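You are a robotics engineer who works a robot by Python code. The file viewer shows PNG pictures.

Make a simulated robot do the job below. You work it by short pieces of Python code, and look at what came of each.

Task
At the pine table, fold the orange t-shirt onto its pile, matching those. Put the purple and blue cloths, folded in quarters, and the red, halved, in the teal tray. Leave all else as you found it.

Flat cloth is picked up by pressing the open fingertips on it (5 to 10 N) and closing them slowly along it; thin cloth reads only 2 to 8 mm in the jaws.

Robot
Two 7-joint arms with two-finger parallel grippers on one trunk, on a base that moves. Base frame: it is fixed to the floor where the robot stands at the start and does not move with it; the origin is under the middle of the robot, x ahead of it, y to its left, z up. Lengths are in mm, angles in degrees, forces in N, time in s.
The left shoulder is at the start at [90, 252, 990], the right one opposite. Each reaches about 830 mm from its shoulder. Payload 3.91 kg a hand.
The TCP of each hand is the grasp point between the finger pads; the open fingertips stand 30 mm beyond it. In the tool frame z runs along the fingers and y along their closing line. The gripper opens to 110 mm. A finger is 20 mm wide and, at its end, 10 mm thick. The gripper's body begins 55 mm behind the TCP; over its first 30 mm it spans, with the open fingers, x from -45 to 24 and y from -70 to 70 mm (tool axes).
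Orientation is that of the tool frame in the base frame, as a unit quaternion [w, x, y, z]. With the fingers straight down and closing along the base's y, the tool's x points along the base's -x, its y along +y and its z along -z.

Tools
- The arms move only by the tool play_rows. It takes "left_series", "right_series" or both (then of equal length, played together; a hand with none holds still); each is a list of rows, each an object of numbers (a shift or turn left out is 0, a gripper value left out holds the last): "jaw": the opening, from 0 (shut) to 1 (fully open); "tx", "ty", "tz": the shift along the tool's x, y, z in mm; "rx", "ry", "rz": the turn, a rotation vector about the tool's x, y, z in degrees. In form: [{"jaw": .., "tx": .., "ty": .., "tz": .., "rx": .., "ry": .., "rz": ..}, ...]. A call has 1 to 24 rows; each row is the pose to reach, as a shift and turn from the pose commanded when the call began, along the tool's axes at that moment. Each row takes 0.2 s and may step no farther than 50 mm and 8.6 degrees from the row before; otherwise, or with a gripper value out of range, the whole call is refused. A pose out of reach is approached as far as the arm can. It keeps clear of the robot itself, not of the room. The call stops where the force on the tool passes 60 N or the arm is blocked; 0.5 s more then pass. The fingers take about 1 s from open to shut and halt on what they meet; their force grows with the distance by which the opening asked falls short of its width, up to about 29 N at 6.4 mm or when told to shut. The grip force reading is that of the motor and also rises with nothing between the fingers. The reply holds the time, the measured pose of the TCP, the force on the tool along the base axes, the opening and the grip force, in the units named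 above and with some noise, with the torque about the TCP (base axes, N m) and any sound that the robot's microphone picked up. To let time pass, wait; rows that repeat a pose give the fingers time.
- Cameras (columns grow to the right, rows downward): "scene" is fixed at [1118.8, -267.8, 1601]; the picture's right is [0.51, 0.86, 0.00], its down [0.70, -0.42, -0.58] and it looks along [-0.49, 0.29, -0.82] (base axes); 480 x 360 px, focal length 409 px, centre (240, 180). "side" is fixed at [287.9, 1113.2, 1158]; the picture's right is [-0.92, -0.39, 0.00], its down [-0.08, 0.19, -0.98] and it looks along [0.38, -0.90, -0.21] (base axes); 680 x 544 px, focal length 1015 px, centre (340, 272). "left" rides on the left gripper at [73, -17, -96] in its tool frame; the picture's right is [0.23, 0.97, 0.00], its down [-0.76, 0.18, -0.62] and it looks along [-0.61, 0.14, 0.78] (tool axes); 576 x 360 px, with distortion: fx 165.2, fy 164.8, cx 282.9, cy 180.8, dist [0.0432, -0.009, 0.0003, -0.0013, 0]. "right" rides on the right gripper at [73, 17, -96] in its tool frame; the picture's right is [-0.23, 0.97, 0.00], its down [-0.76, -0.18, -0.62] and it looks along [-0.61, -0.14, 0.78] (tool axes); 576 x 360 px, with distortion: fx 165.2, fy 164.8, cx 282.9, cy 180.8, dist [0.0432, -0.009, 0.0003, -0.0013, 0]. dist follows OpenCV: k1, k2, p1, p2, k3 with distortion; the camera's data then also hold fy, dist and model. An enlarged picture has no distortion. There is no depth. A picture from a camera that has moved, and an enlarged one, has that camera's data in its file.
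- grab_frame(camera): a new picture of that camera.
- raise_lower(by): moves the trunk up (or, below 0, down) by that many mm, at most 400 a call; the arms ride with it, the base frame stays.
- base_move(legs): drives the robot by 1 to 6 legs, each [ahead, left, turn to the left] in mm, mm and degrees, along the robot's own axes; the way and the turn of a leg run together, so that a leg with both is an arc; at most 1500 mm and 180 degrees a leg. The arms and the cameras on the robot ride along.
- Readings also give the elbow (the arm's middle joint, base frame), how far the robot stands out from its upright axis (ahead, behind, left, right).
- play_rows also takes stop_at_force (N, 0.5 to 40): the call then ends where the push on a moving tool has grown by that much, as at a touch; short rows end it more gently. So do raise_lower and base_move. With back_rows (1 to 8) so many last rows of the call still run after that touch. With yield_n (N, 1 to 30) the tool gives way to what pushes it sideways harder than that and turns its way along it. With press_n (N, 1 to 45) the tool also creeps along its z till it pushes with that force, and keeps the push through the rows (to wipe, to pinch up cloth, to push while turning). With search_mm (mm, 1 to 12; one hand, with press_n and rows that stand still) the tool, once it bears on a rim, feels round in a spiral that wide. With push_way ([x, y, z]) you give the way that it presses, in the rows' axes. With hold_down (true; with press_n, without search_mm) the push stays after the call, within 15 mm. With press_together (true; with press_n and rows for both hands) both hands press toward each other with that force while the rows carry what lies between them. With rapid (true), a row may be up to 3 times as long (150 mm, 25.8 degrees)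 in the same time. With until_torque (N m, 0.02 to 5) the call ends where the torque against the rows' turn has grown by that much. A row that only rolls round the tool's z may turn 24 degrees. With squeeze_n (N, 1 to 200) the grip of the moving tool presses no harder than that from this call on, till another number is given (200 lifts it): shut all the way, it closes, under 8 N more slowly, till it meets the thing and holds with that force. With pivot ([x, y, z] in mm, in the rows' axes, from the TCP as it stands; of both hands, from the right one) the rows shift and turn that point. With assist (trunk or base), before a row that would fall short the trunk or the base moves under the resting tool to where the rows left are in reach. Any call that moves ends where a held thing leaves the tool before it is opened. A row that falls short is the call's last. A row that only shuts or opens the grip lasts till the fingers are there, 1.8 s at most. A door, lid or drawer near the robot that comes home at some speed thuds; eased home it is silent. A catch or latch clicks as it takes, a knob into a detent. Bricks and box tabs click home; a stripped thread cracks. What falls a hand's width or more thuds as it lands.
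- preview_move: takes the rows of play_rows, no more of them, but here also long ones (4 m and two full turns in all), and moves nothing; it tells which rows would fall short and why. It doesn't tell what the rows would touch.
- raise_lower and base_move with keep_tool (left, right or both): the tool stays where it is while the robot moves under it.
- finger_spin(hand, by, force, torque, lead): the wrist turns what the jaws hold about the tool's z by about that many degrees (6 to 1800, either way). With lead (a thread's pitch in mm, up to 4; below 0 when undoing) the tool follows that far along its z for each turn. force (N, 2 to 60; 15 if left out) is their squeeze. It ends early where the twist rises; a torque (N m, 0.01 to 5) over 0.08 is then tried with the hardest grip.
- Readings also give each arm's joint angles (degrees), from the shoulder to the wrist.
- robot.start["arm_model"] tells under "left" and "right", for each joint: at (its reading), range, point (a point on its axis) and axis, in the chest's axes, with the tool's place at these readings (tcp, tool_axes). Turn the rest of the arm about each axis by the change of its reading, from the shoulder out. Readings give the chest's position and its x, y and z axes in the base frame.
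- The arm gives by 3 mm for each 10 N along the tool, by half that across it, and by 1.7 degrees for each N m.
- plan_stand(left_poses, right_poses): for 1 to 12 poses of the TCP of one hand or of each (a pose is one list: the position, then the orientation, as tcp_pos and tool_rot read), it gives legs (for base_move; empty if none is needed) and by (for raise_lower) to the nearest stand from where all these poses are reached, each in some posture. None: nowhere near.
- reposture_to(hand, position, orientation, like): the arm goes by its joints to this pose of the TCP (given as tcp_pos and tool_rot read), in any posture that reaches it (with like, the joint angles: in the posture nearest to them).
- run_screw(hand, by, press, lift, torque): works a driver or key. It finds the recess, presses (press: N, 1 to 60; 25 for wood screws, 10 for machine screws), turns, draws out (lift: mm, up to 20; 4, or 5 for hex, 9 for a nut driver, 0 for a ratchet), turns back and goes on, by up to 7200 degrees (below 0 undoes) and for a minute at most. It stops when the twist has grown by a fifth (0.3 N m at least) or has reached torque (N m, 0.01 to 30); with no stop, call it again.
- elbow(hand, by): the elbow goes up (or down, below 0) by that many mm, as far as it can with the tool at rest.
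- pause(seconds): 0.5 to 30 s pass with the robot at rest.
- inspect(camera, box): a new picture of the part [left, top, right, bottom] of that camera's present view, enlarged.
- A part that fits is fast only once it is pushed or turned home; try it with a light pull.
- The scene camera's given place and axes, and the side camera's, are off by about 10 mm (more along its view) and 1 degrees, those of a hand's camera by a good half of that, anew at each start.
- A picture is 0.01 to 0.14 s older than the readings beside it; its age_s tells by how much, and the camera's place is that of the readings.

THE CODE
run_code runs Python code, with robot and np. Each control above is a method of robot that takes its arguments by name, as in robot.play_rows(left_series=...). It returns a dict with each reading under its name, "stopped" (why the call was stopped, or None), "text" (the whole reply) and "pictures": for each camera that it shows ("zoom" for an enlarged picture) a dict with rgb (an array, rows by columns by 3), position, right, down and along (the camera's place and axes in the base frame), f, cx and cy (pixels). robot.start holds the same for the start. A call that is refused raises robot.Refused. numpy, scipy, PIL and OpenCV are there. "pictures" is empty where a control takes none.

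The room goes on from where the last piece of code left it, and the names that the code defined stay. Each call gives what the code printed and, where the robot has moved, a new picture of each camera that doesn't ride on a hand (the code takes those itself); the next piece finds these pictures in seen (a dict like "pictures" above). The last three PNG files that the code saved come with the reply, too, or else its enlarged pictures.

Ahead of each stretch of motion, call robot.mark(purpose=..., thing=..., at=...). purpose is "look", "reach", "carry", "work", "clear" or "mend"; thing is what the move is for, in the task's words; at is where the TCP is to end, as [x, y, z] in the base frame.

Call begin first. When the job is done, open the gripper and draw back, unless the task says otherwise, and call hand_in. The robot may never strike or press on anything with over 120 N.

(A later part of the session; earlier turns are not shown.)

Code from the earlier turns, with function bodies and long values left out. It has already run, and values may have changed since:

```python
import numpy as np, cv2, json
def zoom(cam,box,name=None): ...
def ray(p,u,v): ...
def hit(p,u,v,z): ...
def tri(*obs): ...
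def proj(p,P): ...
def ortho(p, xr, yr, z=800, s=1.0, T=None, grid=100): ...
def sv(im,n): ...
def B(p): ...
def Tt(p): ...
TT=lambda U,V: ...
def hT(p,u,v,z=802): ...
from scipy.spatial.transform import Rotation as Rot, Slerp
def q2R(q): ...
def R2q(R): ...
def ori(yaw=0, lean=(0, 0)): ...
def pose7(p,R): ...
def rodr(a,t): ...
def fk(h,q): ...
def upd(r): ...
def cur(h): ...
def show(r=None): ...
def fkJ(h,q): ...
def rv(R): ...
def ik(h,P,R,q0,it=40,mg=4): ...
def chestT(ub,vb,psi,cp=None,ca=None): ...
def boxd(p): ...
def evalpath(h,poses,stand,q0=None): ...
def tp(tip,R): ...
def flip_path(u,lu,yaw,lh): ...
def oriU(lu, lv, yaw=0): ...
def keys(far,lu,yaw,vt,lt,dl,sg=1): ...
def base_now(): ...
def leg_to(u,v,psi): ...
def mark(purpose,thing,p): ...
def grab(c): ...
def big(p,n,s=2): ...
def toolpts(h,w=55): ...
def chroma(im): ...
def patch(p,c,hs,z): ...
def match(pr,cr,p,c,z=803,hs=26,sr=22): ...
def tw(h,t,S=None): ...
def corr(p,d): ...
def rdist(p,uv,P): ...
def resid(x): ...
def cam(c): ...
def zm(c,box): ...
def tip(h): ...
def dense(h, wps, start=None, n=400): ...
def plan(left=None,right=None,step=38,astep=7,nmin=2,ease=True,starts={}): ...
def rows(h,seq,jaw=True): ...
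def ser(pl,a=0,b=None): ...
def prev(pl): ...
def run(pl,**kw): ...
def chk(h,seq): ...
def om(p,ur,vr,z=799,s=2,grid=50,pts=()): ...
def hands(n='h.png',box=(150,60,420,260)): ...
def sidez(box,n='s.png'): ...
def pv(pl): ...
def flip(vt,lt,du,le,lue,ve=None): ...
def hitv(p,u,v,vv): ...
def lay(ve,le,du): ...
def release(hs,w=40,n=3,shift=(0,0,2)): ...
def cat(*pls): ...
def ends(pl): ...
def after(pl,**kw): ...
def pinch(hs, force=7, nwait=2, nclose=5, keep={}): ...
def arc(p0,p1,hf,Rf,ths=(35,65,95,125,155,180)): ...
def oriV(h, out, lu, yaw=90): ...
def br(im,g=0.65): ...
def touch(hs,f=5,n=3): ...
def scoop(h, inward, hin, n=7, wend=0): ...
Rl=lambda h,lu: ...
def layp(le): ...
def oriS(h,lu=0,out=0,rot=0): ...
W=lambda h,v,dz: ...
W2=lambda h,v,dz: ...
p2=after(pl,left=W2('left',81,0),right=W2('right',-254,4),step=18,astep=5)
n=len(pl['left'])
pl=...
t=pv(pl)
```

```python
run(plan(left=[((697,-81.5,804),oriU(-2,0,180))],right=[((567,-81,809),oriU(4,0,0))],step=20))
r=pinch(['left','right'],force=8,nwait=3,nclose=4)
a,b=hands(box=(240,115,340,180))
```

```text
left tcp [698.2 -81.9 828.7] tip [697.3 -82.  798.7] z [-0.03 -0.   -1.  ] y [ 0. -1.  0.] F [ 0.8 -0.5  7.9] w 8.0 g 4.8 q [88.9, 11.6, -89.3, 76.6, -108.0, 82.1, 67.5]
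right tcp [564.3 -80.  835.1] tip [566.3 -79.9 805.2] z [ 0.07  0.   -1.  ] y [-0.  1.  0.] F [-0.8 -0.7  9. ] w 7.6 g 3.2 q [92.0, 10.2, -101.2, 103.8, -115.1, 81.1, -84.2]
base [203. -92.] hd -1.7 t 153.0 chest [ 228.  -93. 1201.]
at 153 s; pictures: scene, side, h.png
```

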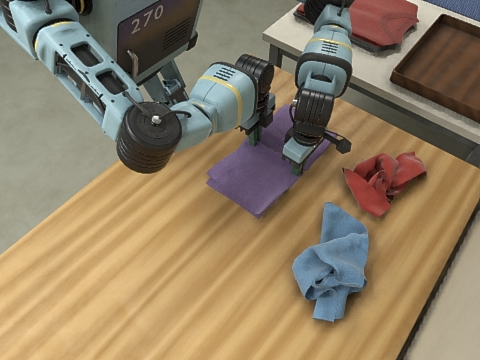

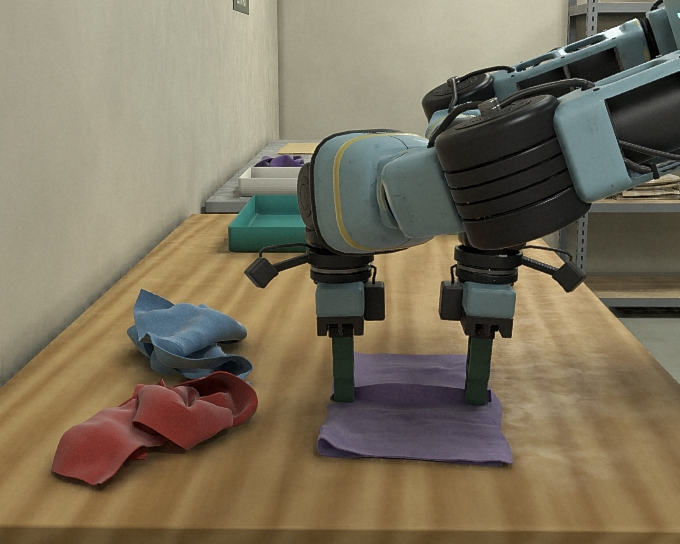

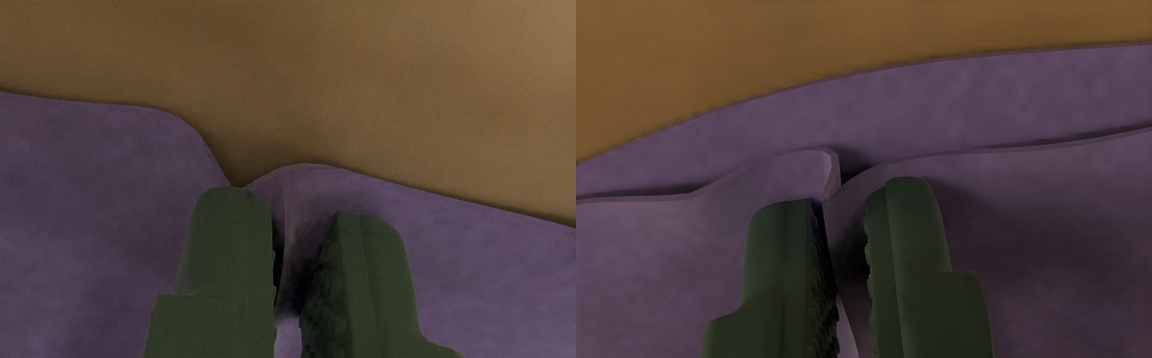

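```python
b=zm('right',[170,70,400,215]);a=zm('left',[170,70,400,215])
sv(br(np.vstack([om(b,(510,600),(-200,40),z=804,s=4,grid=10),om(a,(660,750),(-200,40),z=799,s=4,grid=10)]),0.7),'o1.png')
z=zm('scene',[190,130,310,220]);big(z,'z1.png')
```

```text
at 153 s; pictures: o1.png, z1.png
```

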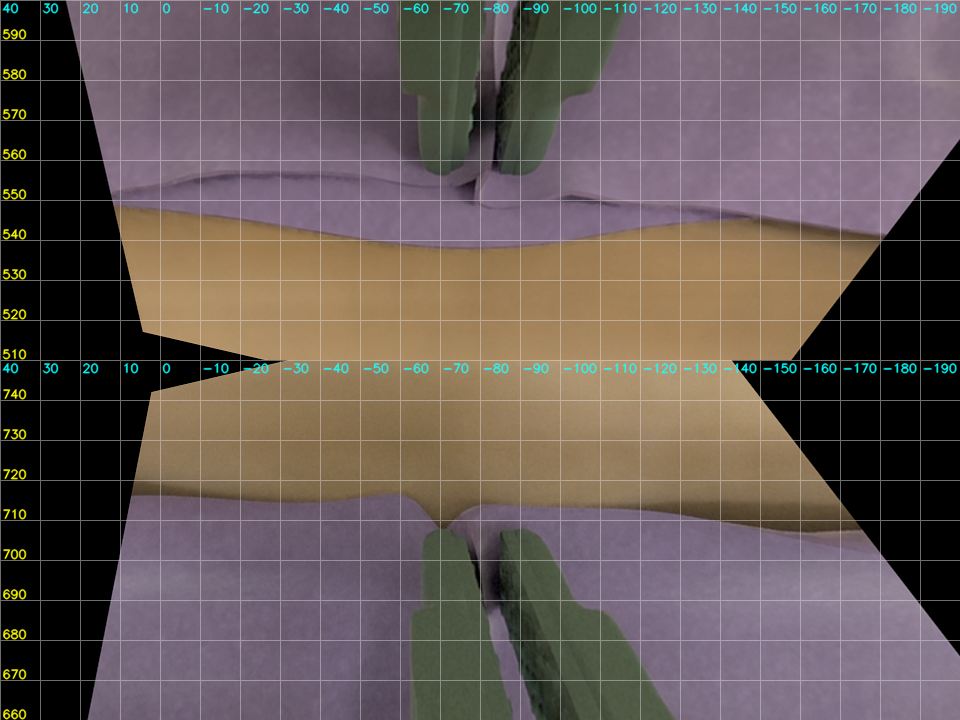

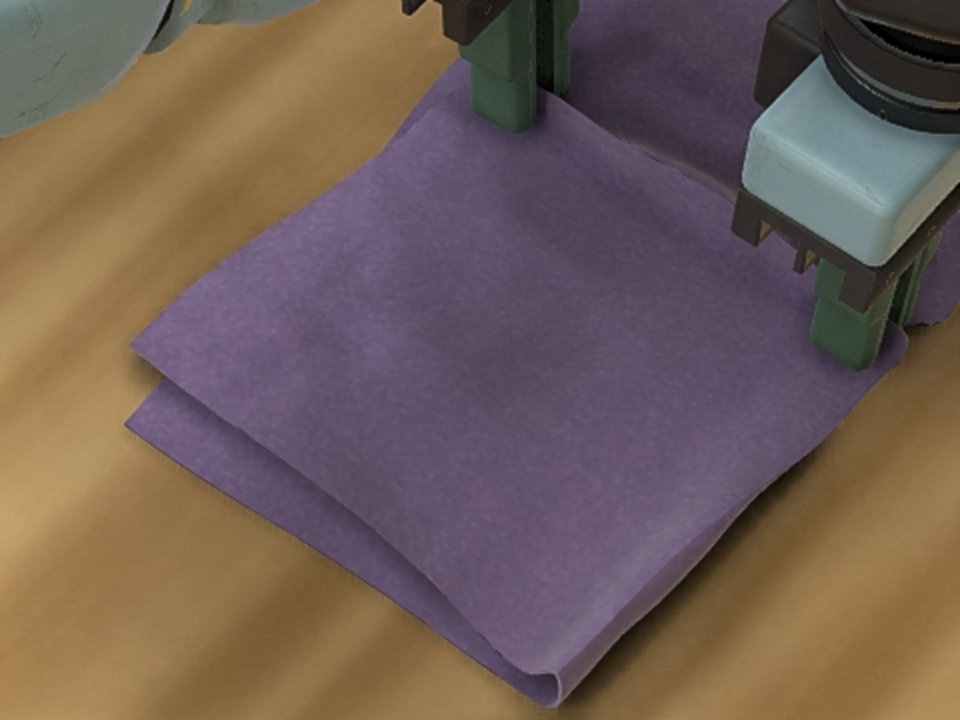

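```python
mark('mend','purple cloth',(548,-81,834))
p,R=cur('right')
p1={'right':[(p,R,j) for j in(18,30,44,44)]}
pl=after(p1,right=[((560,-81,812),oriU(6,0,0)),((551,-81,808),oriU(8,0,0))],step=8)
run(pl)
r=pinch(['right'],force=8,nwait=3,nclose=4)
b=zm('right',[240,115,340,180]);z=zm('scene',[190,130,310,220]);sv(np.hstack([br(b['rgb']),z['rgb']]),'h.png')
```

```text
left tcp [698.2 -82.  828.7] tip [697.3 -82.1 798.7] z [-0.03 -0.   -1.  ] y [ 0. -1.  0.] F [ 0.9 -0.5  7.2] w 8.0 g 4.6 q [88.9, 11.7, -89.3, 76.6, -108.0, 82.1, 67.5]
right tcp [547.7 -82.  834.5] tip [552.2 -82.  804.8] z [ 0.15 -0.   -0.99] y [ 0.  1. -0.] F [ 0.1 -1.8 10. ] w 10.6 g 26.1 q [91.9, 10.1, -103.4, 109.1, -121.4, 82.9, -77.1]
base [203. -92.] hd -1.7 t 163.6 chest [ 228.  -93. 1201.]
Traceback (most recent call last):
  File "code56", line 8, in <module>
    b=zm('right',[240,115,340,180]);z=zm('scene',[190,130,310,220]);sv(np.hstack([br(b['rgb']),z['rgb']]),'h.png')
                                                                       ~~~~~~~~~^^^^^^^^^^^^^^^^^^^^^^^^^
ValueError: all the input array dimensions except for the concatenation axis must match exactly, but along dimension 0, the array at index 0 has size 358 and the array at index 1 has size 360
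at 164 s; pictures: scene, side, 246_zoom.png, 247_zoom.png
```

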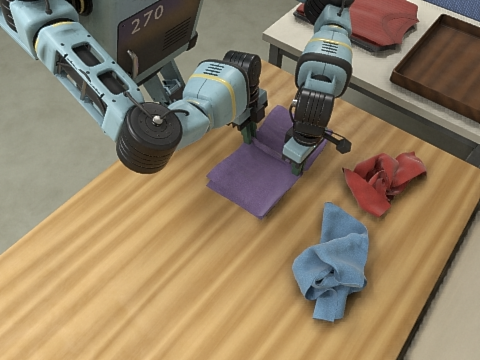

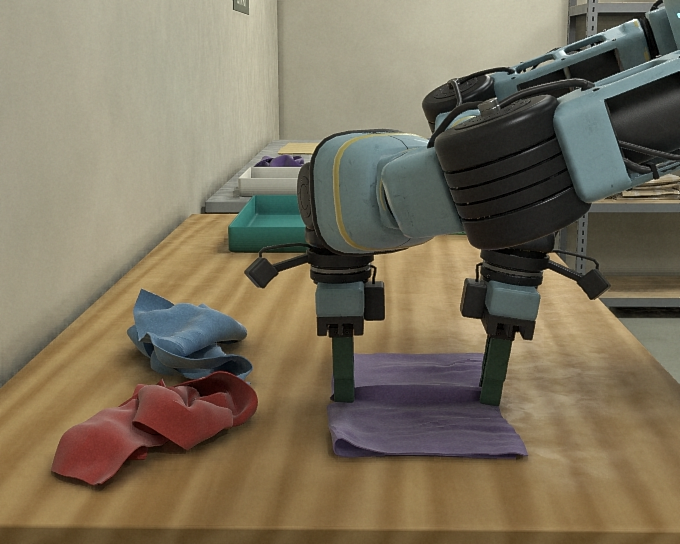

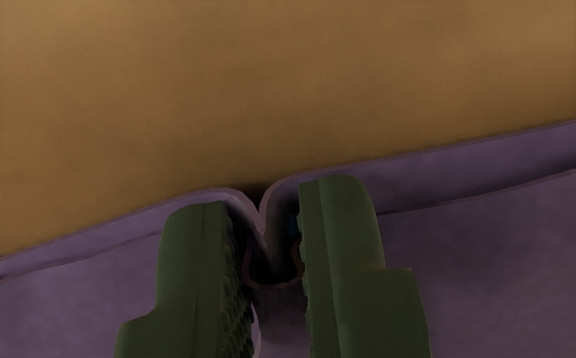

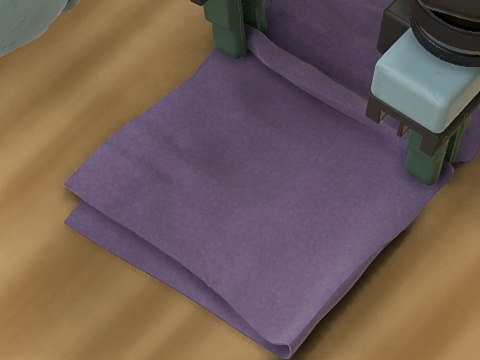

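```python
pl=plan(left=[((697,-82,870),oriU(-2,0,180)),((697,-82,985),oriU(0,0,180))],right=[((552,-82,876),oriU(8,0,0)),((553,-82,991),oriU(8,0,0))],step=22)
t=pv(pl);print(t)
mark('work','purple cloth',(549,-82,1021))
if 'every row' in t[1]:
    run(pl);show()
    zs=sidez((270,160,560,420))
    z=zm('scene',[190,60,370,230]);big(z,'z1.png');hands(box=(150,20,420,190))
```

```text
(10, 'every row is in reach')
left tcp [ 698.4  -81.1 1011.3] tip [698.  -81.1 981.3] z [-0.01  0.   -1.  ] y [ 0. -1. -0.] F [-0.2 -0.3  0.1] w 2.2 g 24.0 q [103.7, 13.9, -79.6, 86.6, -96.3, 98.5, 73.2]
right tcp [ 549.8  -82.1 1017.3] tip [553.9 -82.  987.6] z [ 0.14  0.   -0.99] y [0. 1. 0.] F [-0.3 -0.4 -0.2] w 10.4 g 25.7 q [107.6, 10.8, -85.5, 117.0, -98.3, 96.5, -76.0]
base [203. -92.] hd -1.7 t 166.1 chest [ 229.  -93. 1201.]
at 167 s; pictures: scene, side, s.png, z1.png, h.png
```

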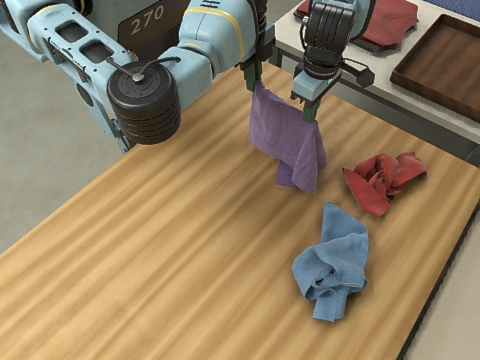

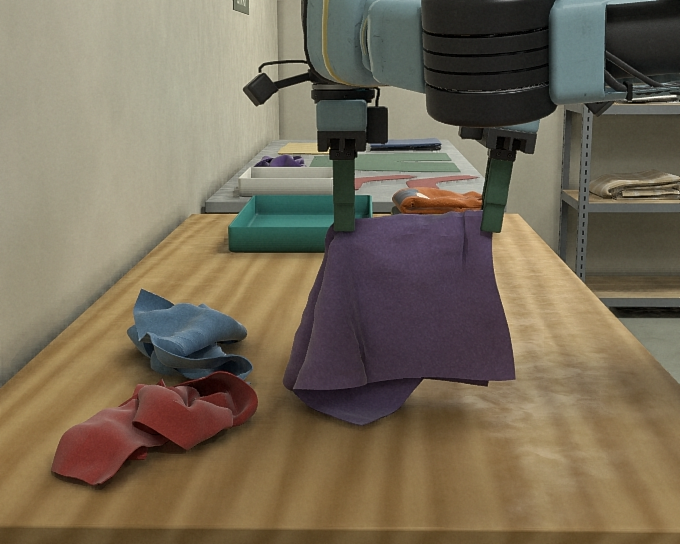

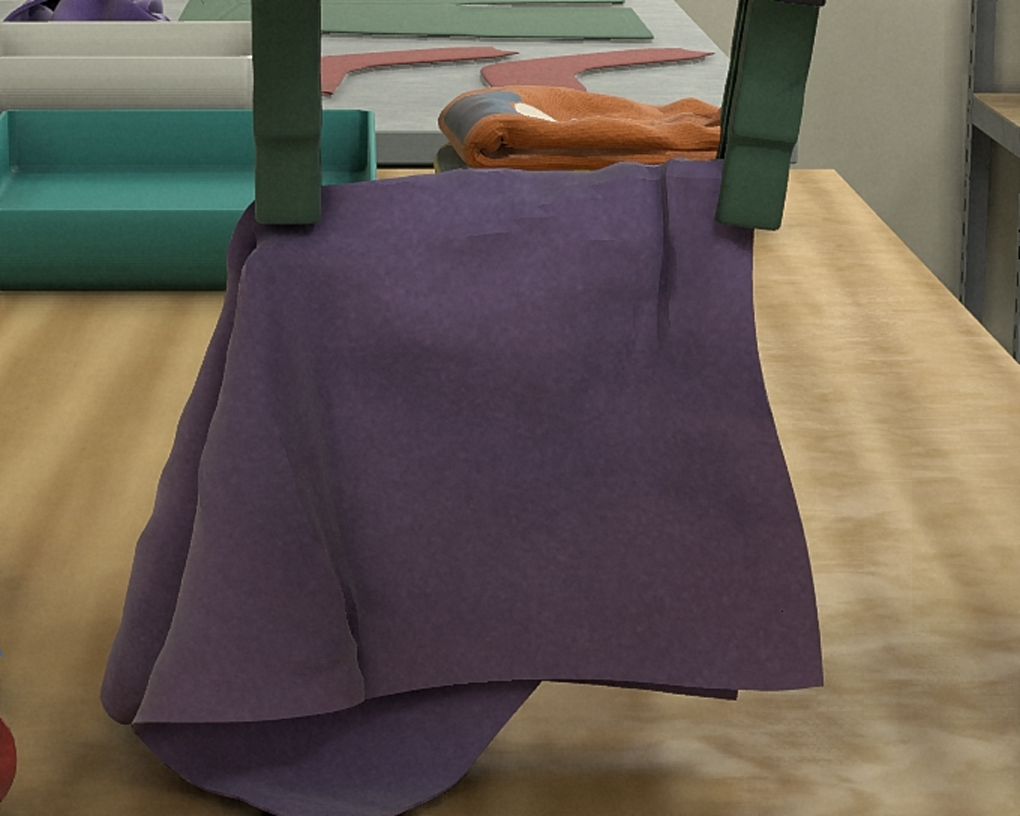

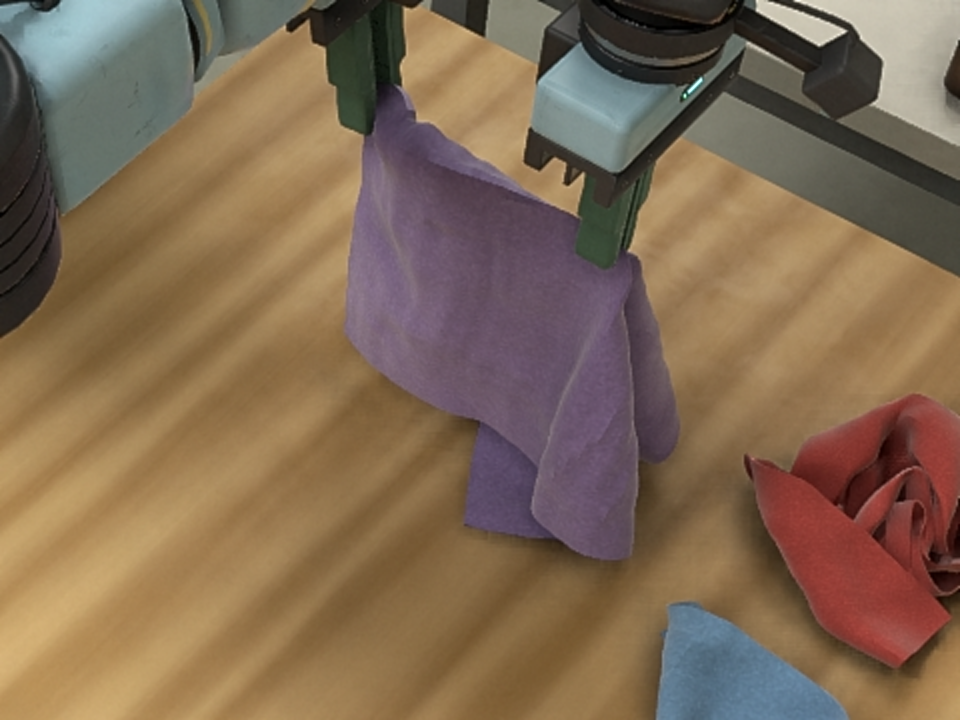

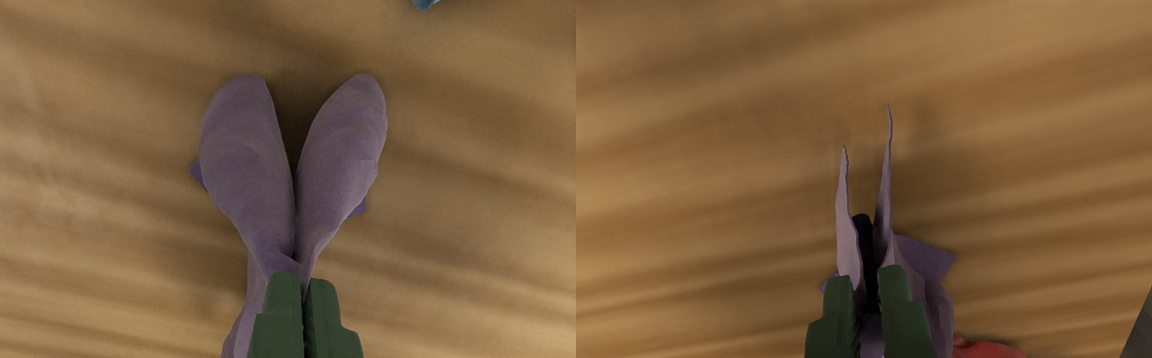

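```python
def Rz(a): return Rot.from_euler('z',a,degrees=True).as_matrix()
def pair(c,ang,lean,z,half=72,j=None):
    # line of the hands turned by ang from +u (left hand at its + end); lean about that line
    d=Rz(ang)@np.array([1.,0,0]);c=np.array([c[0],c[1],0.])
    return (c+d*half+[0,0,z],Rz(ang)@oriU(0,lean,180),j),(c-d*half+[0,0,z+6],Rz(ang)@oriU(8,lean,0),j)
K=[pair((585,-45),25,0,1000),pair((545,-12),50,0,990),pair((585,-45),50,8,935),pair((650,-100),50,16,860),pair((685,-130),50,22,810)]
K2=[pair((690,-134),50,22,812,j=18),pair((698,-140),50,20,822,j=32),pair((690,-134),50,8,885,j=36)]
pl=plan(left=[k[0] for k in K],right=[k[1] for k in K],step=22,astep=6);n=len(pl['left'])
p2=after(pl,left=[k[0] for k in K2],right=[k[1] for k in K2],step=20)
t=pv(p2);print(t)
mark('mend','purple cloth',(645,-190,845))
if 'every row' in t[1]:
    run(pl);run({h:s[n:] for h,s in p2.items()});show()
    a=cam('left');b=cam('right');Sc=cam('scene')
    sv(np.hstack([om(x,(380,850),(-300,200),z=801,s=1.0) for x in(Sc,a,b)]),'o1.png');zs=sidez((280,320,620,500))
```

```text
(28, 'right hand would fall short: row 11, 12 (row 11: joint 7 at its end (1 is at the shoulder); short by 4.0 mm and 0.0 degrees; another posture of the arm reaches the last pose; with assist the robot looks for a place from which the ')
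at 168 s; pictures: scene, side
```

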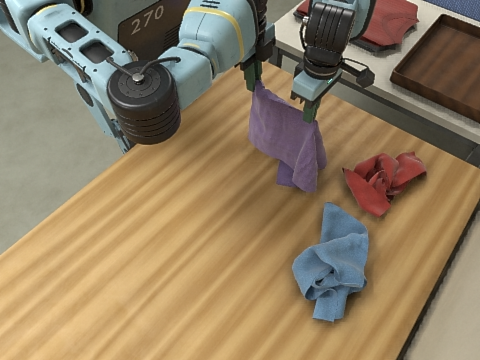

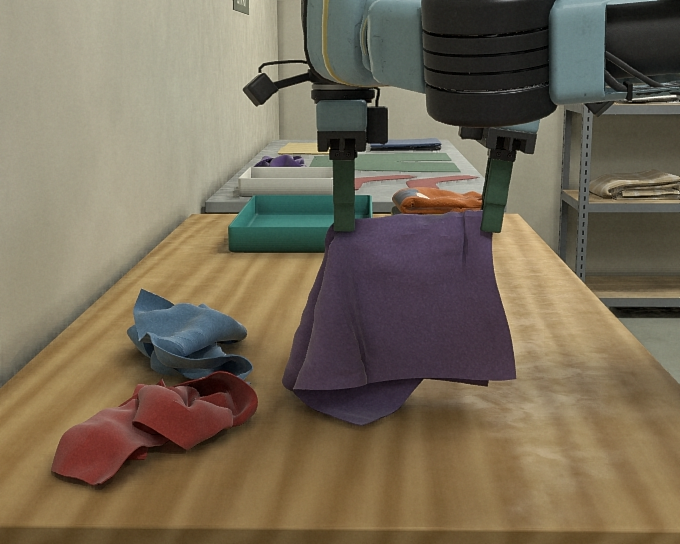

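```python
for A,ln in((38,20),(34,16),(30,12)):
    dd=Rz(A)@np.array([0,-1.,0]);c0=np.array([570,-5,0.]);C=lambda s:(c0+dd*s)[:2]
    K=[pair((595,-42),A/2,0,1000),pair(C(0),A,0,990),pair(C(52),A,ln*.4,935),pair(C(135),A,ln*.75,860),pair(C(182),A,ln,810)]
    K2=[pair(C(188),A,ln,812,j=18),pair(C(197),A,ln*.9,822,j=32),pair(C(185),A,ln*.3,885,j=36)]
    pl=plan(left=[k[0] for k in K],right=[k[1] for k in K],step=22,astep=6);n=len(pl['left'])
    p2=after(pl,left=[k[0] for k in K2],right=[k[1] for k in K2],step=20)
    t=pv(p2);print(A,t)
    if 'every row' in t[1]:break
mark('mend','purple cloth',pl['right'][-1][0])
if 'every row' in t[1]:
    run(pl);run({h:s[n:] for h,s in p2.items()});show()
    a=cam('left');b=cam('right');Sc=cam('scene')
    sv(np.hstack([om(x,(380,850),(-300,200),z=801,s=1.0) for x in(Sc,a,b)]),'o1.png');zs=sidez((280,320,620,500))
```

```text
38 (27, "left hand would fall short: row 11, 12 (row 11: the arm would meet the robot's body; short by 7.0 mm and 1.0 degrees; another posture of the arm reaches the last pose; with assist the robot looks for a place from which the rows ar")
34 (26, 'every row is in reach')
left tcp [ 734.  -120.3  914.9] tip [ 732.5 -118.2  885. ] z [-0.05  0.07 -1.  ] y [ 0.56 -0.82 -0.08] F [ 0.1 -0.4  0.3] w 36.2 g 0.1 q [99.2, 1.3, -88.2, 63.2, -99.9, 91.1, 97.8]
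right tcp [ 611.  -204.4  920.5] tip [ 613.1 -199.9  890.9] z [ 0.07  0.15 -0.99] y [-0.56  0.83  0.09] F [-0.2 -0.8  0.2] w 34.0 g 0.0 q [96.8, 37.0, -90.0, 117.6, -105.9, 78.6, -133.9]
base [203. -92.] hd -1.7 t 173.8 chest [ 229.  -93. 1201.]
at 174 s; pictures: scene, side, o1.png, s.png
```

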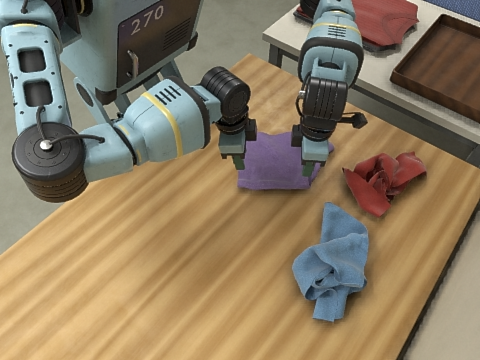

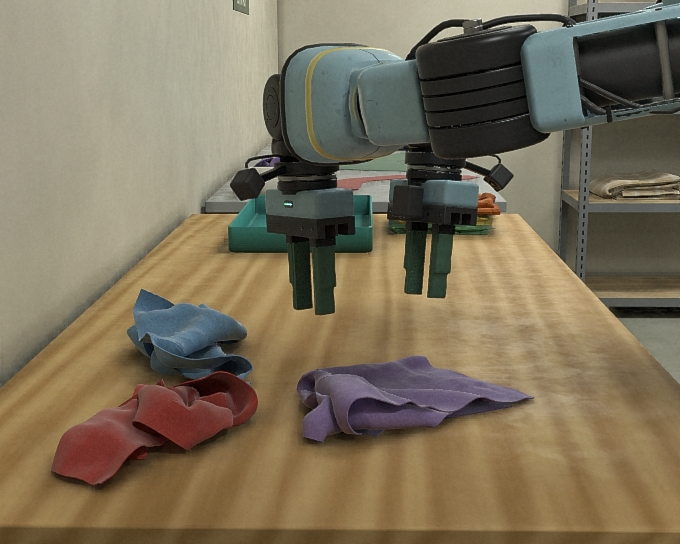

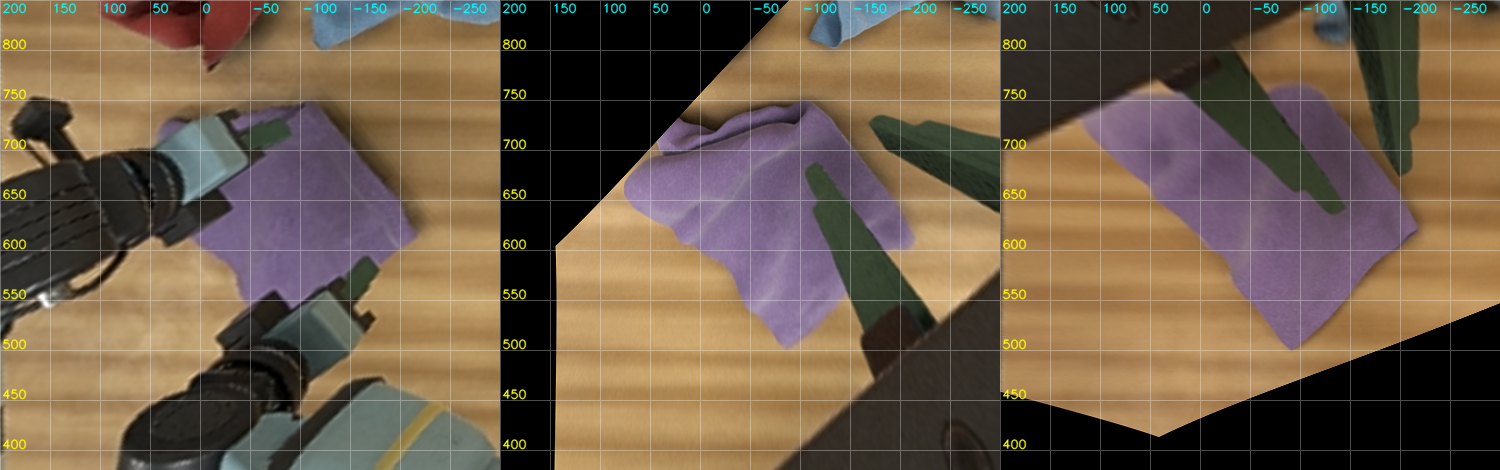

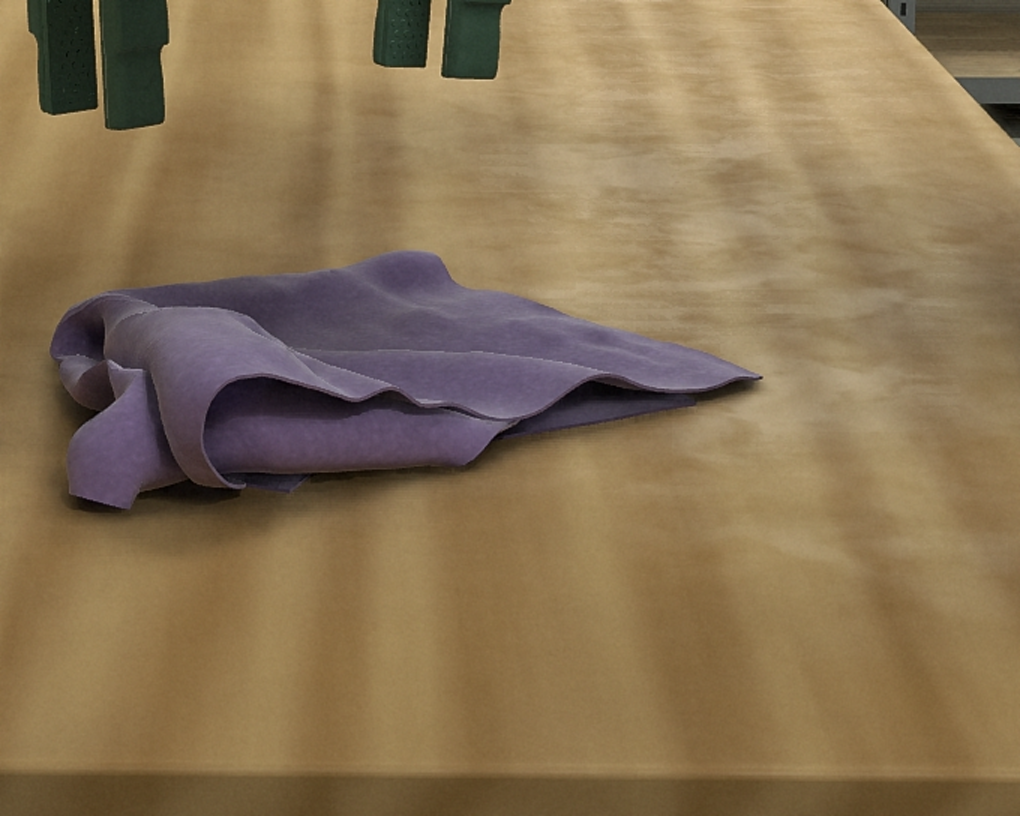

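```python
pl=plan(left=[((640,-60,890),oriU(0,0,152),36),((531,-88,835),oriS('left',0,0,0),36)],right=[((590,-270,900),oriU(3,0,-10),36),((560,-310,900),oriU(0,0,-55),36)],astep=8)
t=pv(pl);print(t)
mark('mend','purple cloth',(531,-88,830))
if 'every row' in t[1]:
    run(pl);show()
    a=zm('left',[170,40,400,220]);b=cam('right')
    sv(br(np.hstack([om(a,(460,620),(-170,0),z=801,s=4,grid=10),om(b,(460,620),(-170,0),z=805,s=4,grid=10)]),0.8),'o1.png')
```

```text
(17, 'every row is in reach')
left tcp [531.1 -87.7 864.6] tip [531.1 -87.7 834.6] z [ 0.  0. -1.] y [-1.    0.01 -0.  ] F [ 0.4 -0.7  0.3] w 36.2 g 0.0 q [96.9, 15.9, -102.3, 114.9, -108.9, 81.5, 13.1]
right tcp [ 560.4 -308.9  930.3] tip [ 560.6 -309.   900.3] z [ 0.01 -0.   -1.  ] y [0.82 0.57 0.  ] F [-0.3 -0.3 -0.1] w 34.0 g 0.0 q [93.4, 52.7, -85.2, 129.5, -103.9, 89.8, -50.1]
base [203. -92.] hd -1.7 t 177.6 chest [ 229.  -93. 1200.]
at 178 s; pictures: scene, side, o1.png
```

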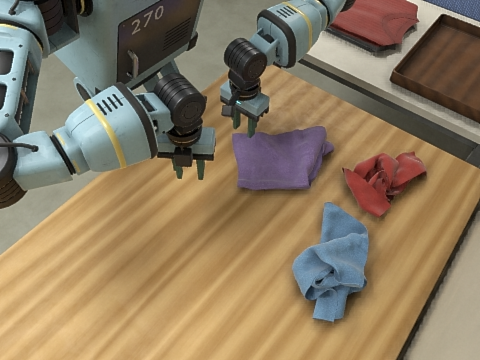

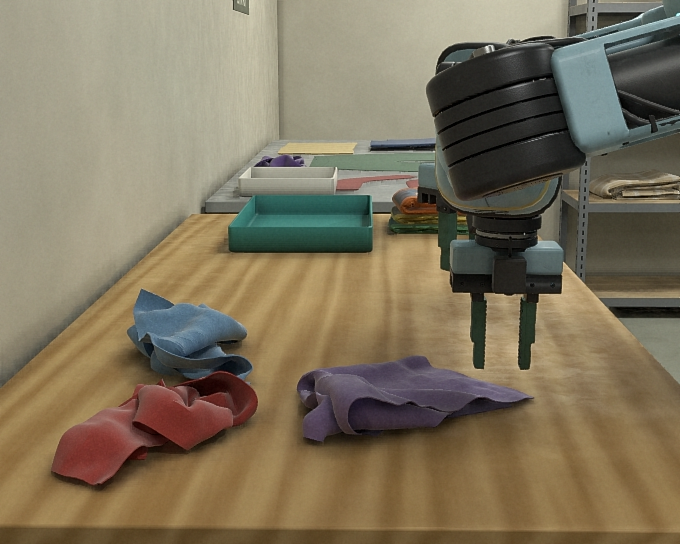

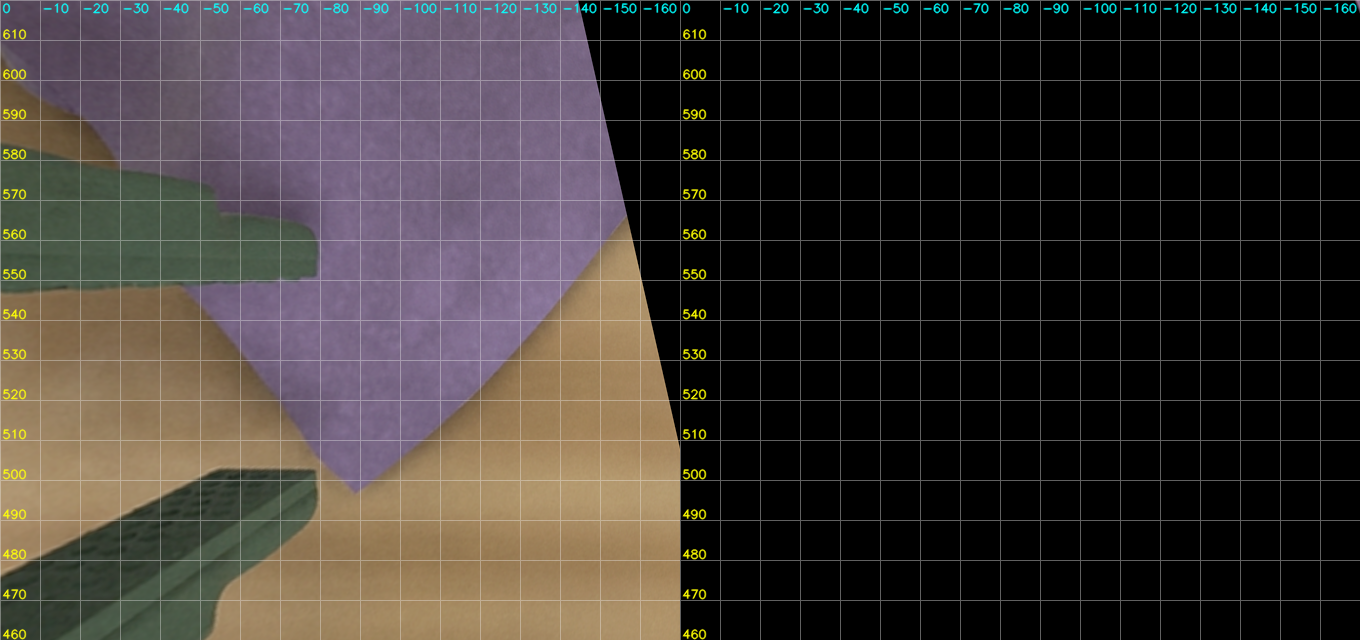

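```python
run(plan(left=[((527,-90,803),oriS('left',1,0,0))],step=20))
r=pinch(['left'],force=6,nwait=3,nclose=4,keep={'left':(-1,0,0)})
a=zm('left',[240,115,340,180])
pl=plan(left=[((520,-70,860),oriS('left',0)),((580,20,925),oriS('left',0)),((610,75,945),oriS('left',0))],step=26)
run(pl);show()
Sc=zm('scene',[190,80,370,215]);sv(np.hstack([om(Sc,(430,800),(-280,150),z=801,s=1.6),cv2.resize(a['rgb'],(952,592))]),'o1.png')
```

```text
left tcp [511.5 -91.  830.1] tip [512.1 -91.  800.1] z [ 0.02 -0.   -1.  ] y [-1.   -0.01 -0.02] F [ 0.9 -0.8  7. ] w 0.0 g 4.3 q [92.8, 14.4, -105.6, 114.9, -115.5, 80.2, 17.2]
right tcp [ 560.3 -309.4  930.1] tip [ 560.4 -309.5  900.1] z [ 0. -0. -1.] y [0.82 0.58 0.  ] F [-0.3 -0.4  0. ] w 34.0 g 0.0 q [93.4, 52.7, -85.2, 129.4, -103.9, 89.7, -50.3]
base [203. -92.] hd -1.7 t 180.5 chest [ 229.  -93. 1200.]
left tcp [611.7  76.1 972.6] tip [611.6  76.1 942.6] z [-0. -0. -1.] y [-1. -0.  0.] F [ 0.  -0.5  0.3] w 0.0 g 4.5 q [108.0, 45.4, -93.1, 120.7, -93.6, 86.7, -12.9]
right tcp [ 560.4 -309.4  930.4] tip [ 560.6 -309.4  900.4] z [ 0.01 -0.   -1.  ] y [0.82 0.58 0.  ] F [-0.1 -0.5 -0.1] w 34.0 g 0.1 q [93.2, 52.7, -85.4, 129.3, -104.1, 89.6, -50.4]
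base [203. -92.] hd -1.7 t 183.1 chest [ 229.  -93. 1201.]
at 183 s; pictures: scene, side, o1.png
```

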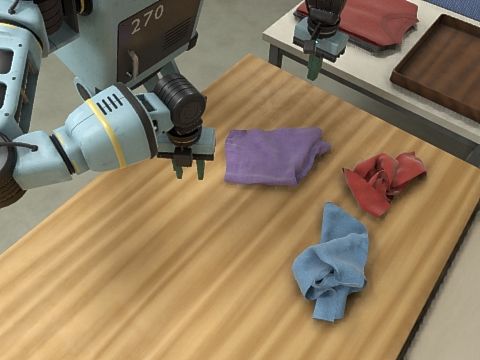

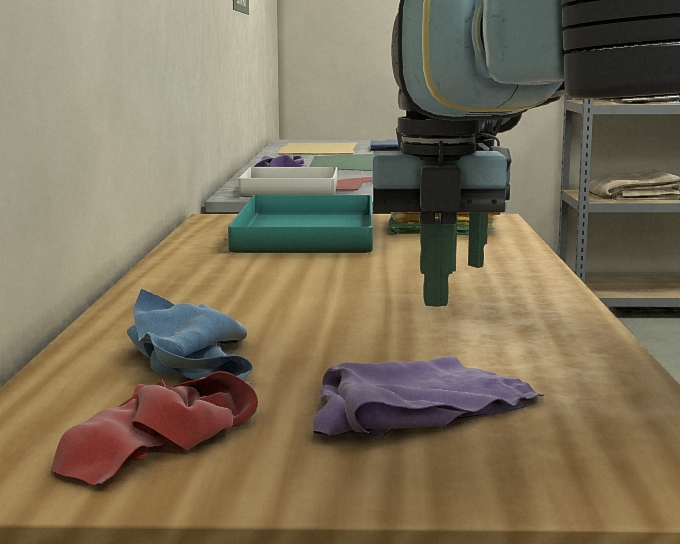

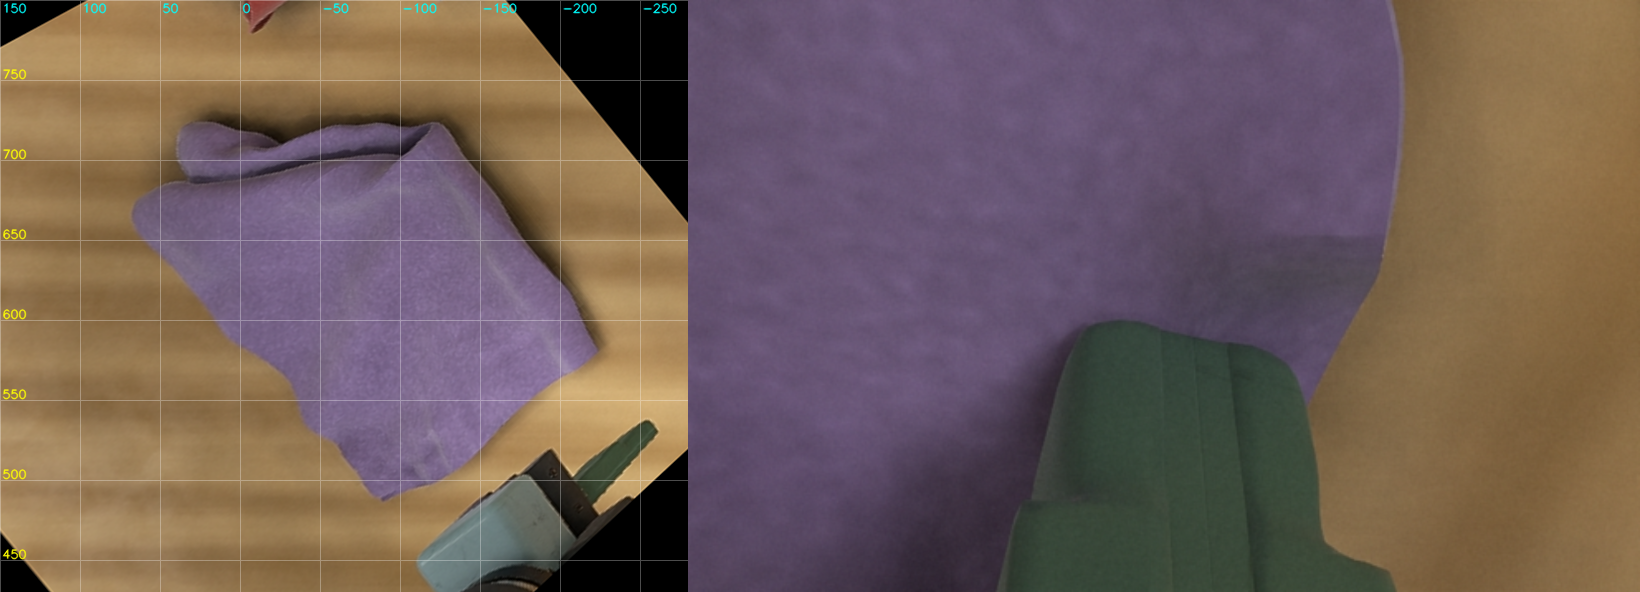

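```python
z=zm('side',[460,360,570,440]);z2=zm('scene',[210,115,270,160]);a=zm('left',[330,0,576,200])
sv(np.hstack([z['rgb'],om(z2,(470,580),(-170,-20),z=802,s=4.95,grid=10)[:544]]),'o1.png')
print([hT(z,u,v,800) for u,v in[(340,272)]])
```

```text
[array([517., -79., 800.])]
at 183 s; pictures: o1.png
```

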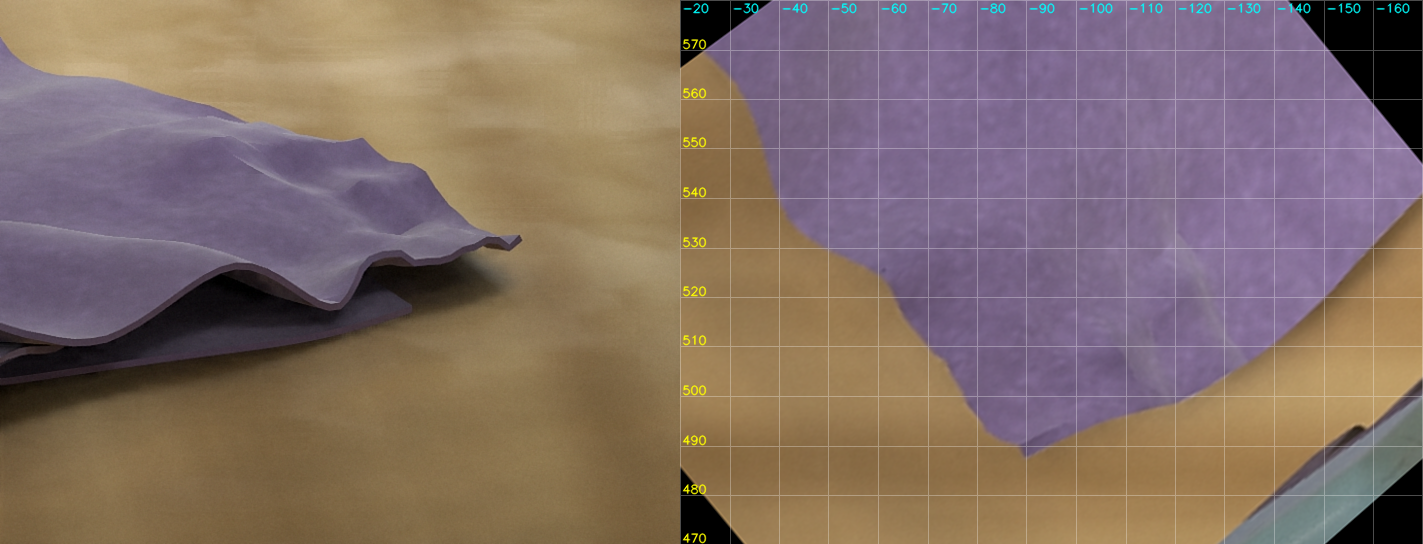

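```python
pl=plan(left=[((560,-30,900),oriU(0,0,55),30),((514,-116,830),oriU(0,0,21),46),((514,-116,803),oriU(0,0,21),46)],astep=7.5)
t=pv(pl);print(t)
mark('mend','purple cloth',(514,-116,830))
if 'every row' in t[1]:
    run(pl)
    r=pinch(['left'],force=7,nwait=3,nclose=4)
    a=zm('left',[230,100,350,175]);sv(br(a['rgb']),'h.png')
```

```text
(11, 'every row is in reach')
left tcp [ 512.6 -117.1  830.2] tip [ 512.7 -117.2  800.2] z [ 0. -0. -1.] y [-0.36  0.93 -0.  ] F [ 0.5 -1.2  7.3] w 9.4 g 29.3 q [95.9, 9.0, -108.2, 110.3, -111.3, 76.5, -51.4]
right tcp [ 560.2 -309.3  930.3] tip [ 560.4 -309.4  900.3] z [ 0.01 -0.   -1.  ] y [0.82 0.58 0.  ] F [-0.3 -0.4  0.1] w 34.0 g 0.0 q [93.2, 52.7, -85.3, 129.3, -104.0, 89.7, -50.3]
base [203. -92.] hd -1.7 t 188.5 chest [ 228.  -93. 1201.]
at 189 s; pictures: scene, side, h.png
```

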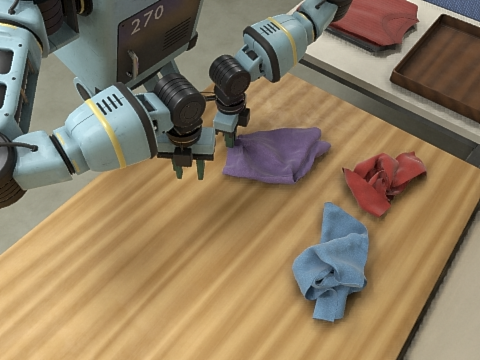

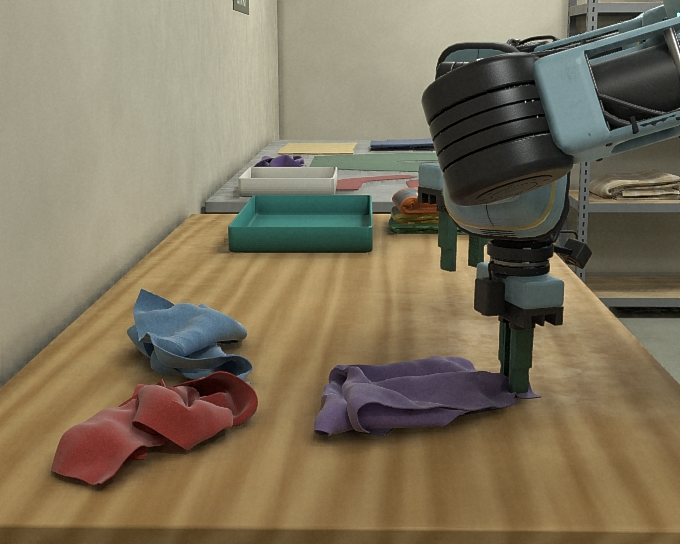

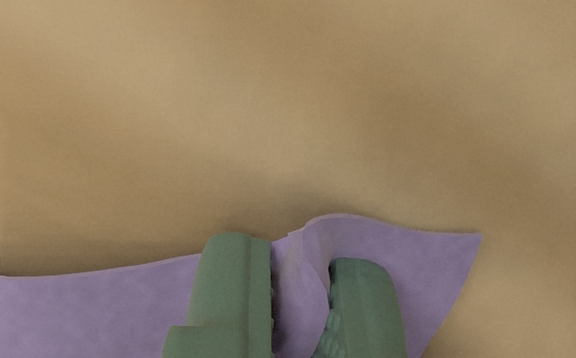

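```python
pl=plan(left=[((525,-105,860),oriU(0,0,21)),((590,-10,925),oriU(0,0,15)),((625,65,945),oriU(0,0,10))],step=26)
mark('mend','purple cloth',(625,65,975))
run(pl);show()
Sc=zm('scene',[190,80,370,215]);sv(om(Sc,(430,800),(-280,150),z=801,s=2),'o1.png');zs=sidez((280,260,600,480))
```

```text
left tcp [625.9  65.5 972. ] tip [625.6  65.7 942. ] z [-0.01  0.01 -1.  ] y [-0.17  0.99  0.01] F [-0.2 -0.6  0. ] w 9.2 g 29.2 q [112.2, 42.2, -98.0, 116.8, -91.4, 83.9, -94.1]
right tcp [ 560.4 -309.5  930.3] tip [ 560.5 -309.6  900.3] z [ 0. -0. -1.] y [0.82 0.58 0.  ] F [-0.1 -0.3  0. ] w 34.0 g 0.0 q [93.2, 52.7, -85.3, 129.3, -104.0, 89.7, -50.3]
base [203. -92.] hd -1.7 t 191.4 chest [ 229.  -93. 1201.]
at 191 s; pictures: scene, side, o1.png, s.png
```

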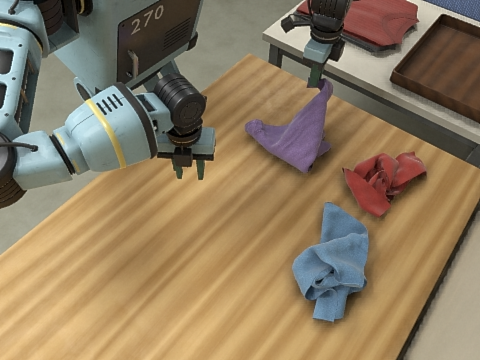

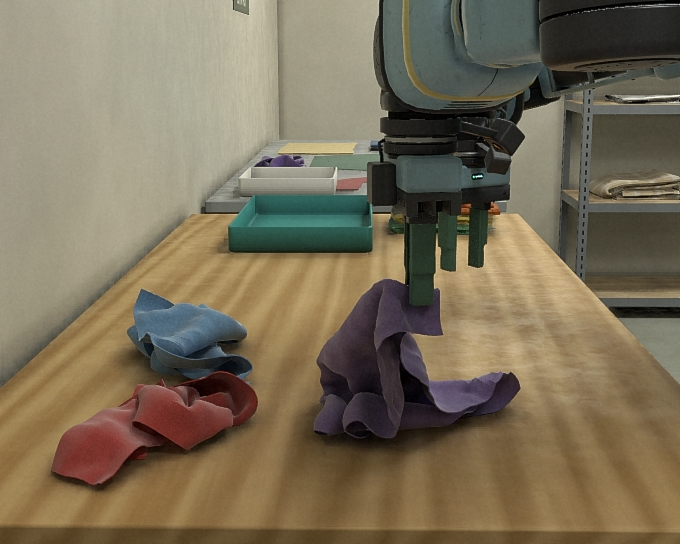

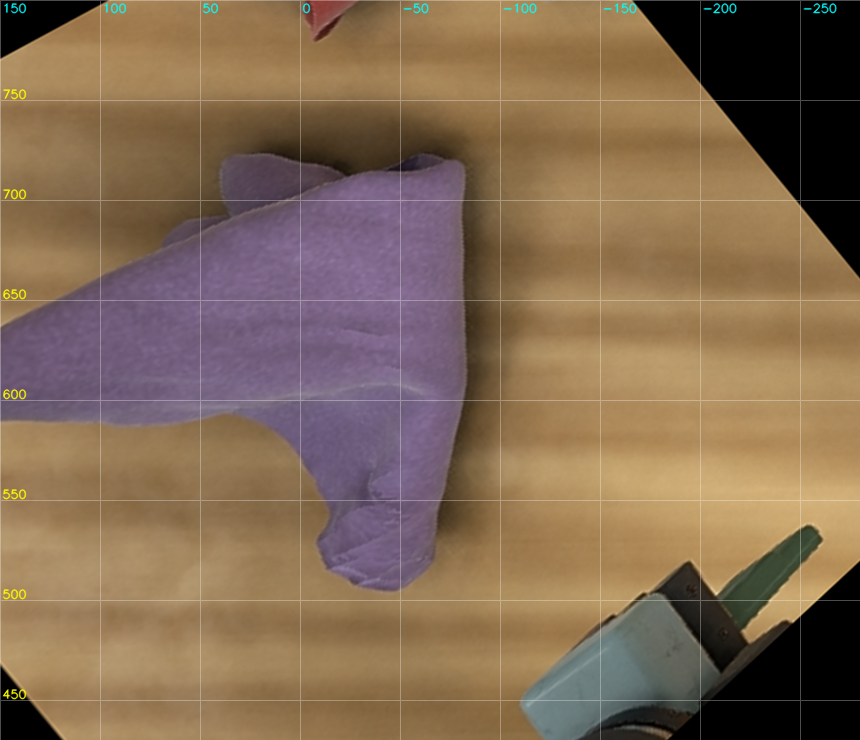

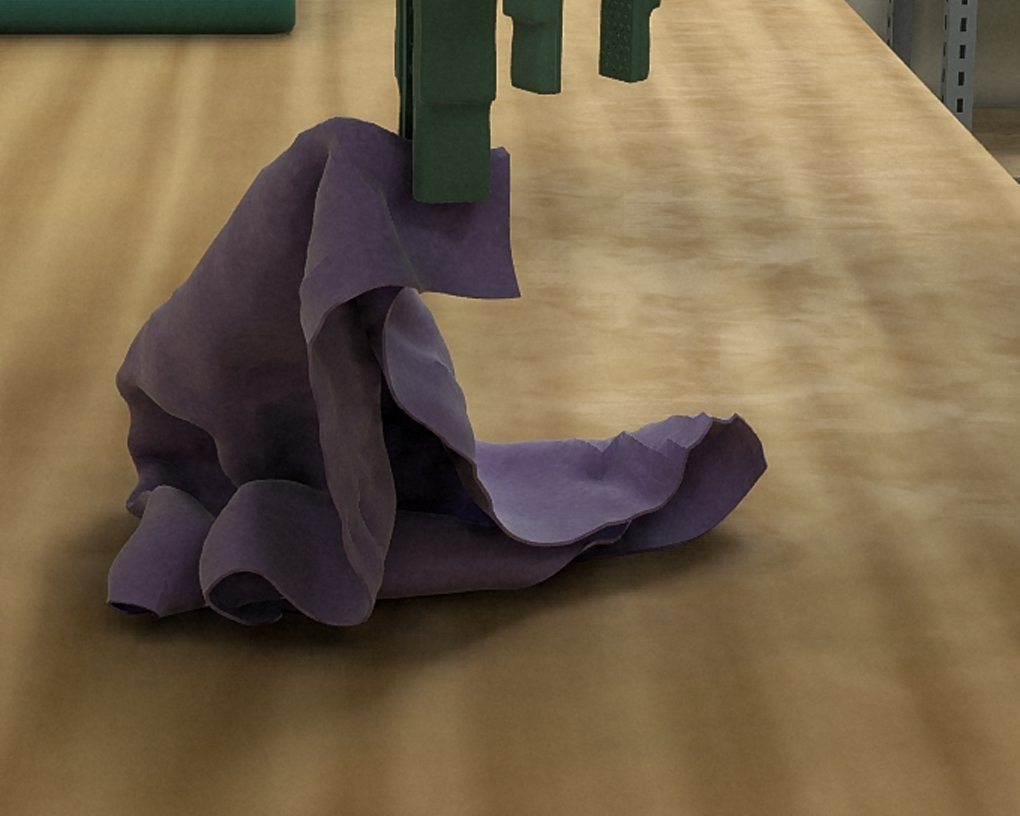

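```python
z=zm('side',[430,350,540,435]);z2=zm('scene',[232,105,292,150]);a=cam('left');b=cam('right')
sv(br(np.hstack([z['rgb'],cv2.resize(z2['rgb'],(725,544),interpolation=cv2.INTER_CUBIC)]),0.8),'o1.png');sv(np.hstack([a['rgb'],b['rgb']]),'h.png')
```

```text
at 191 s; pictures: o1.png, h.png
```

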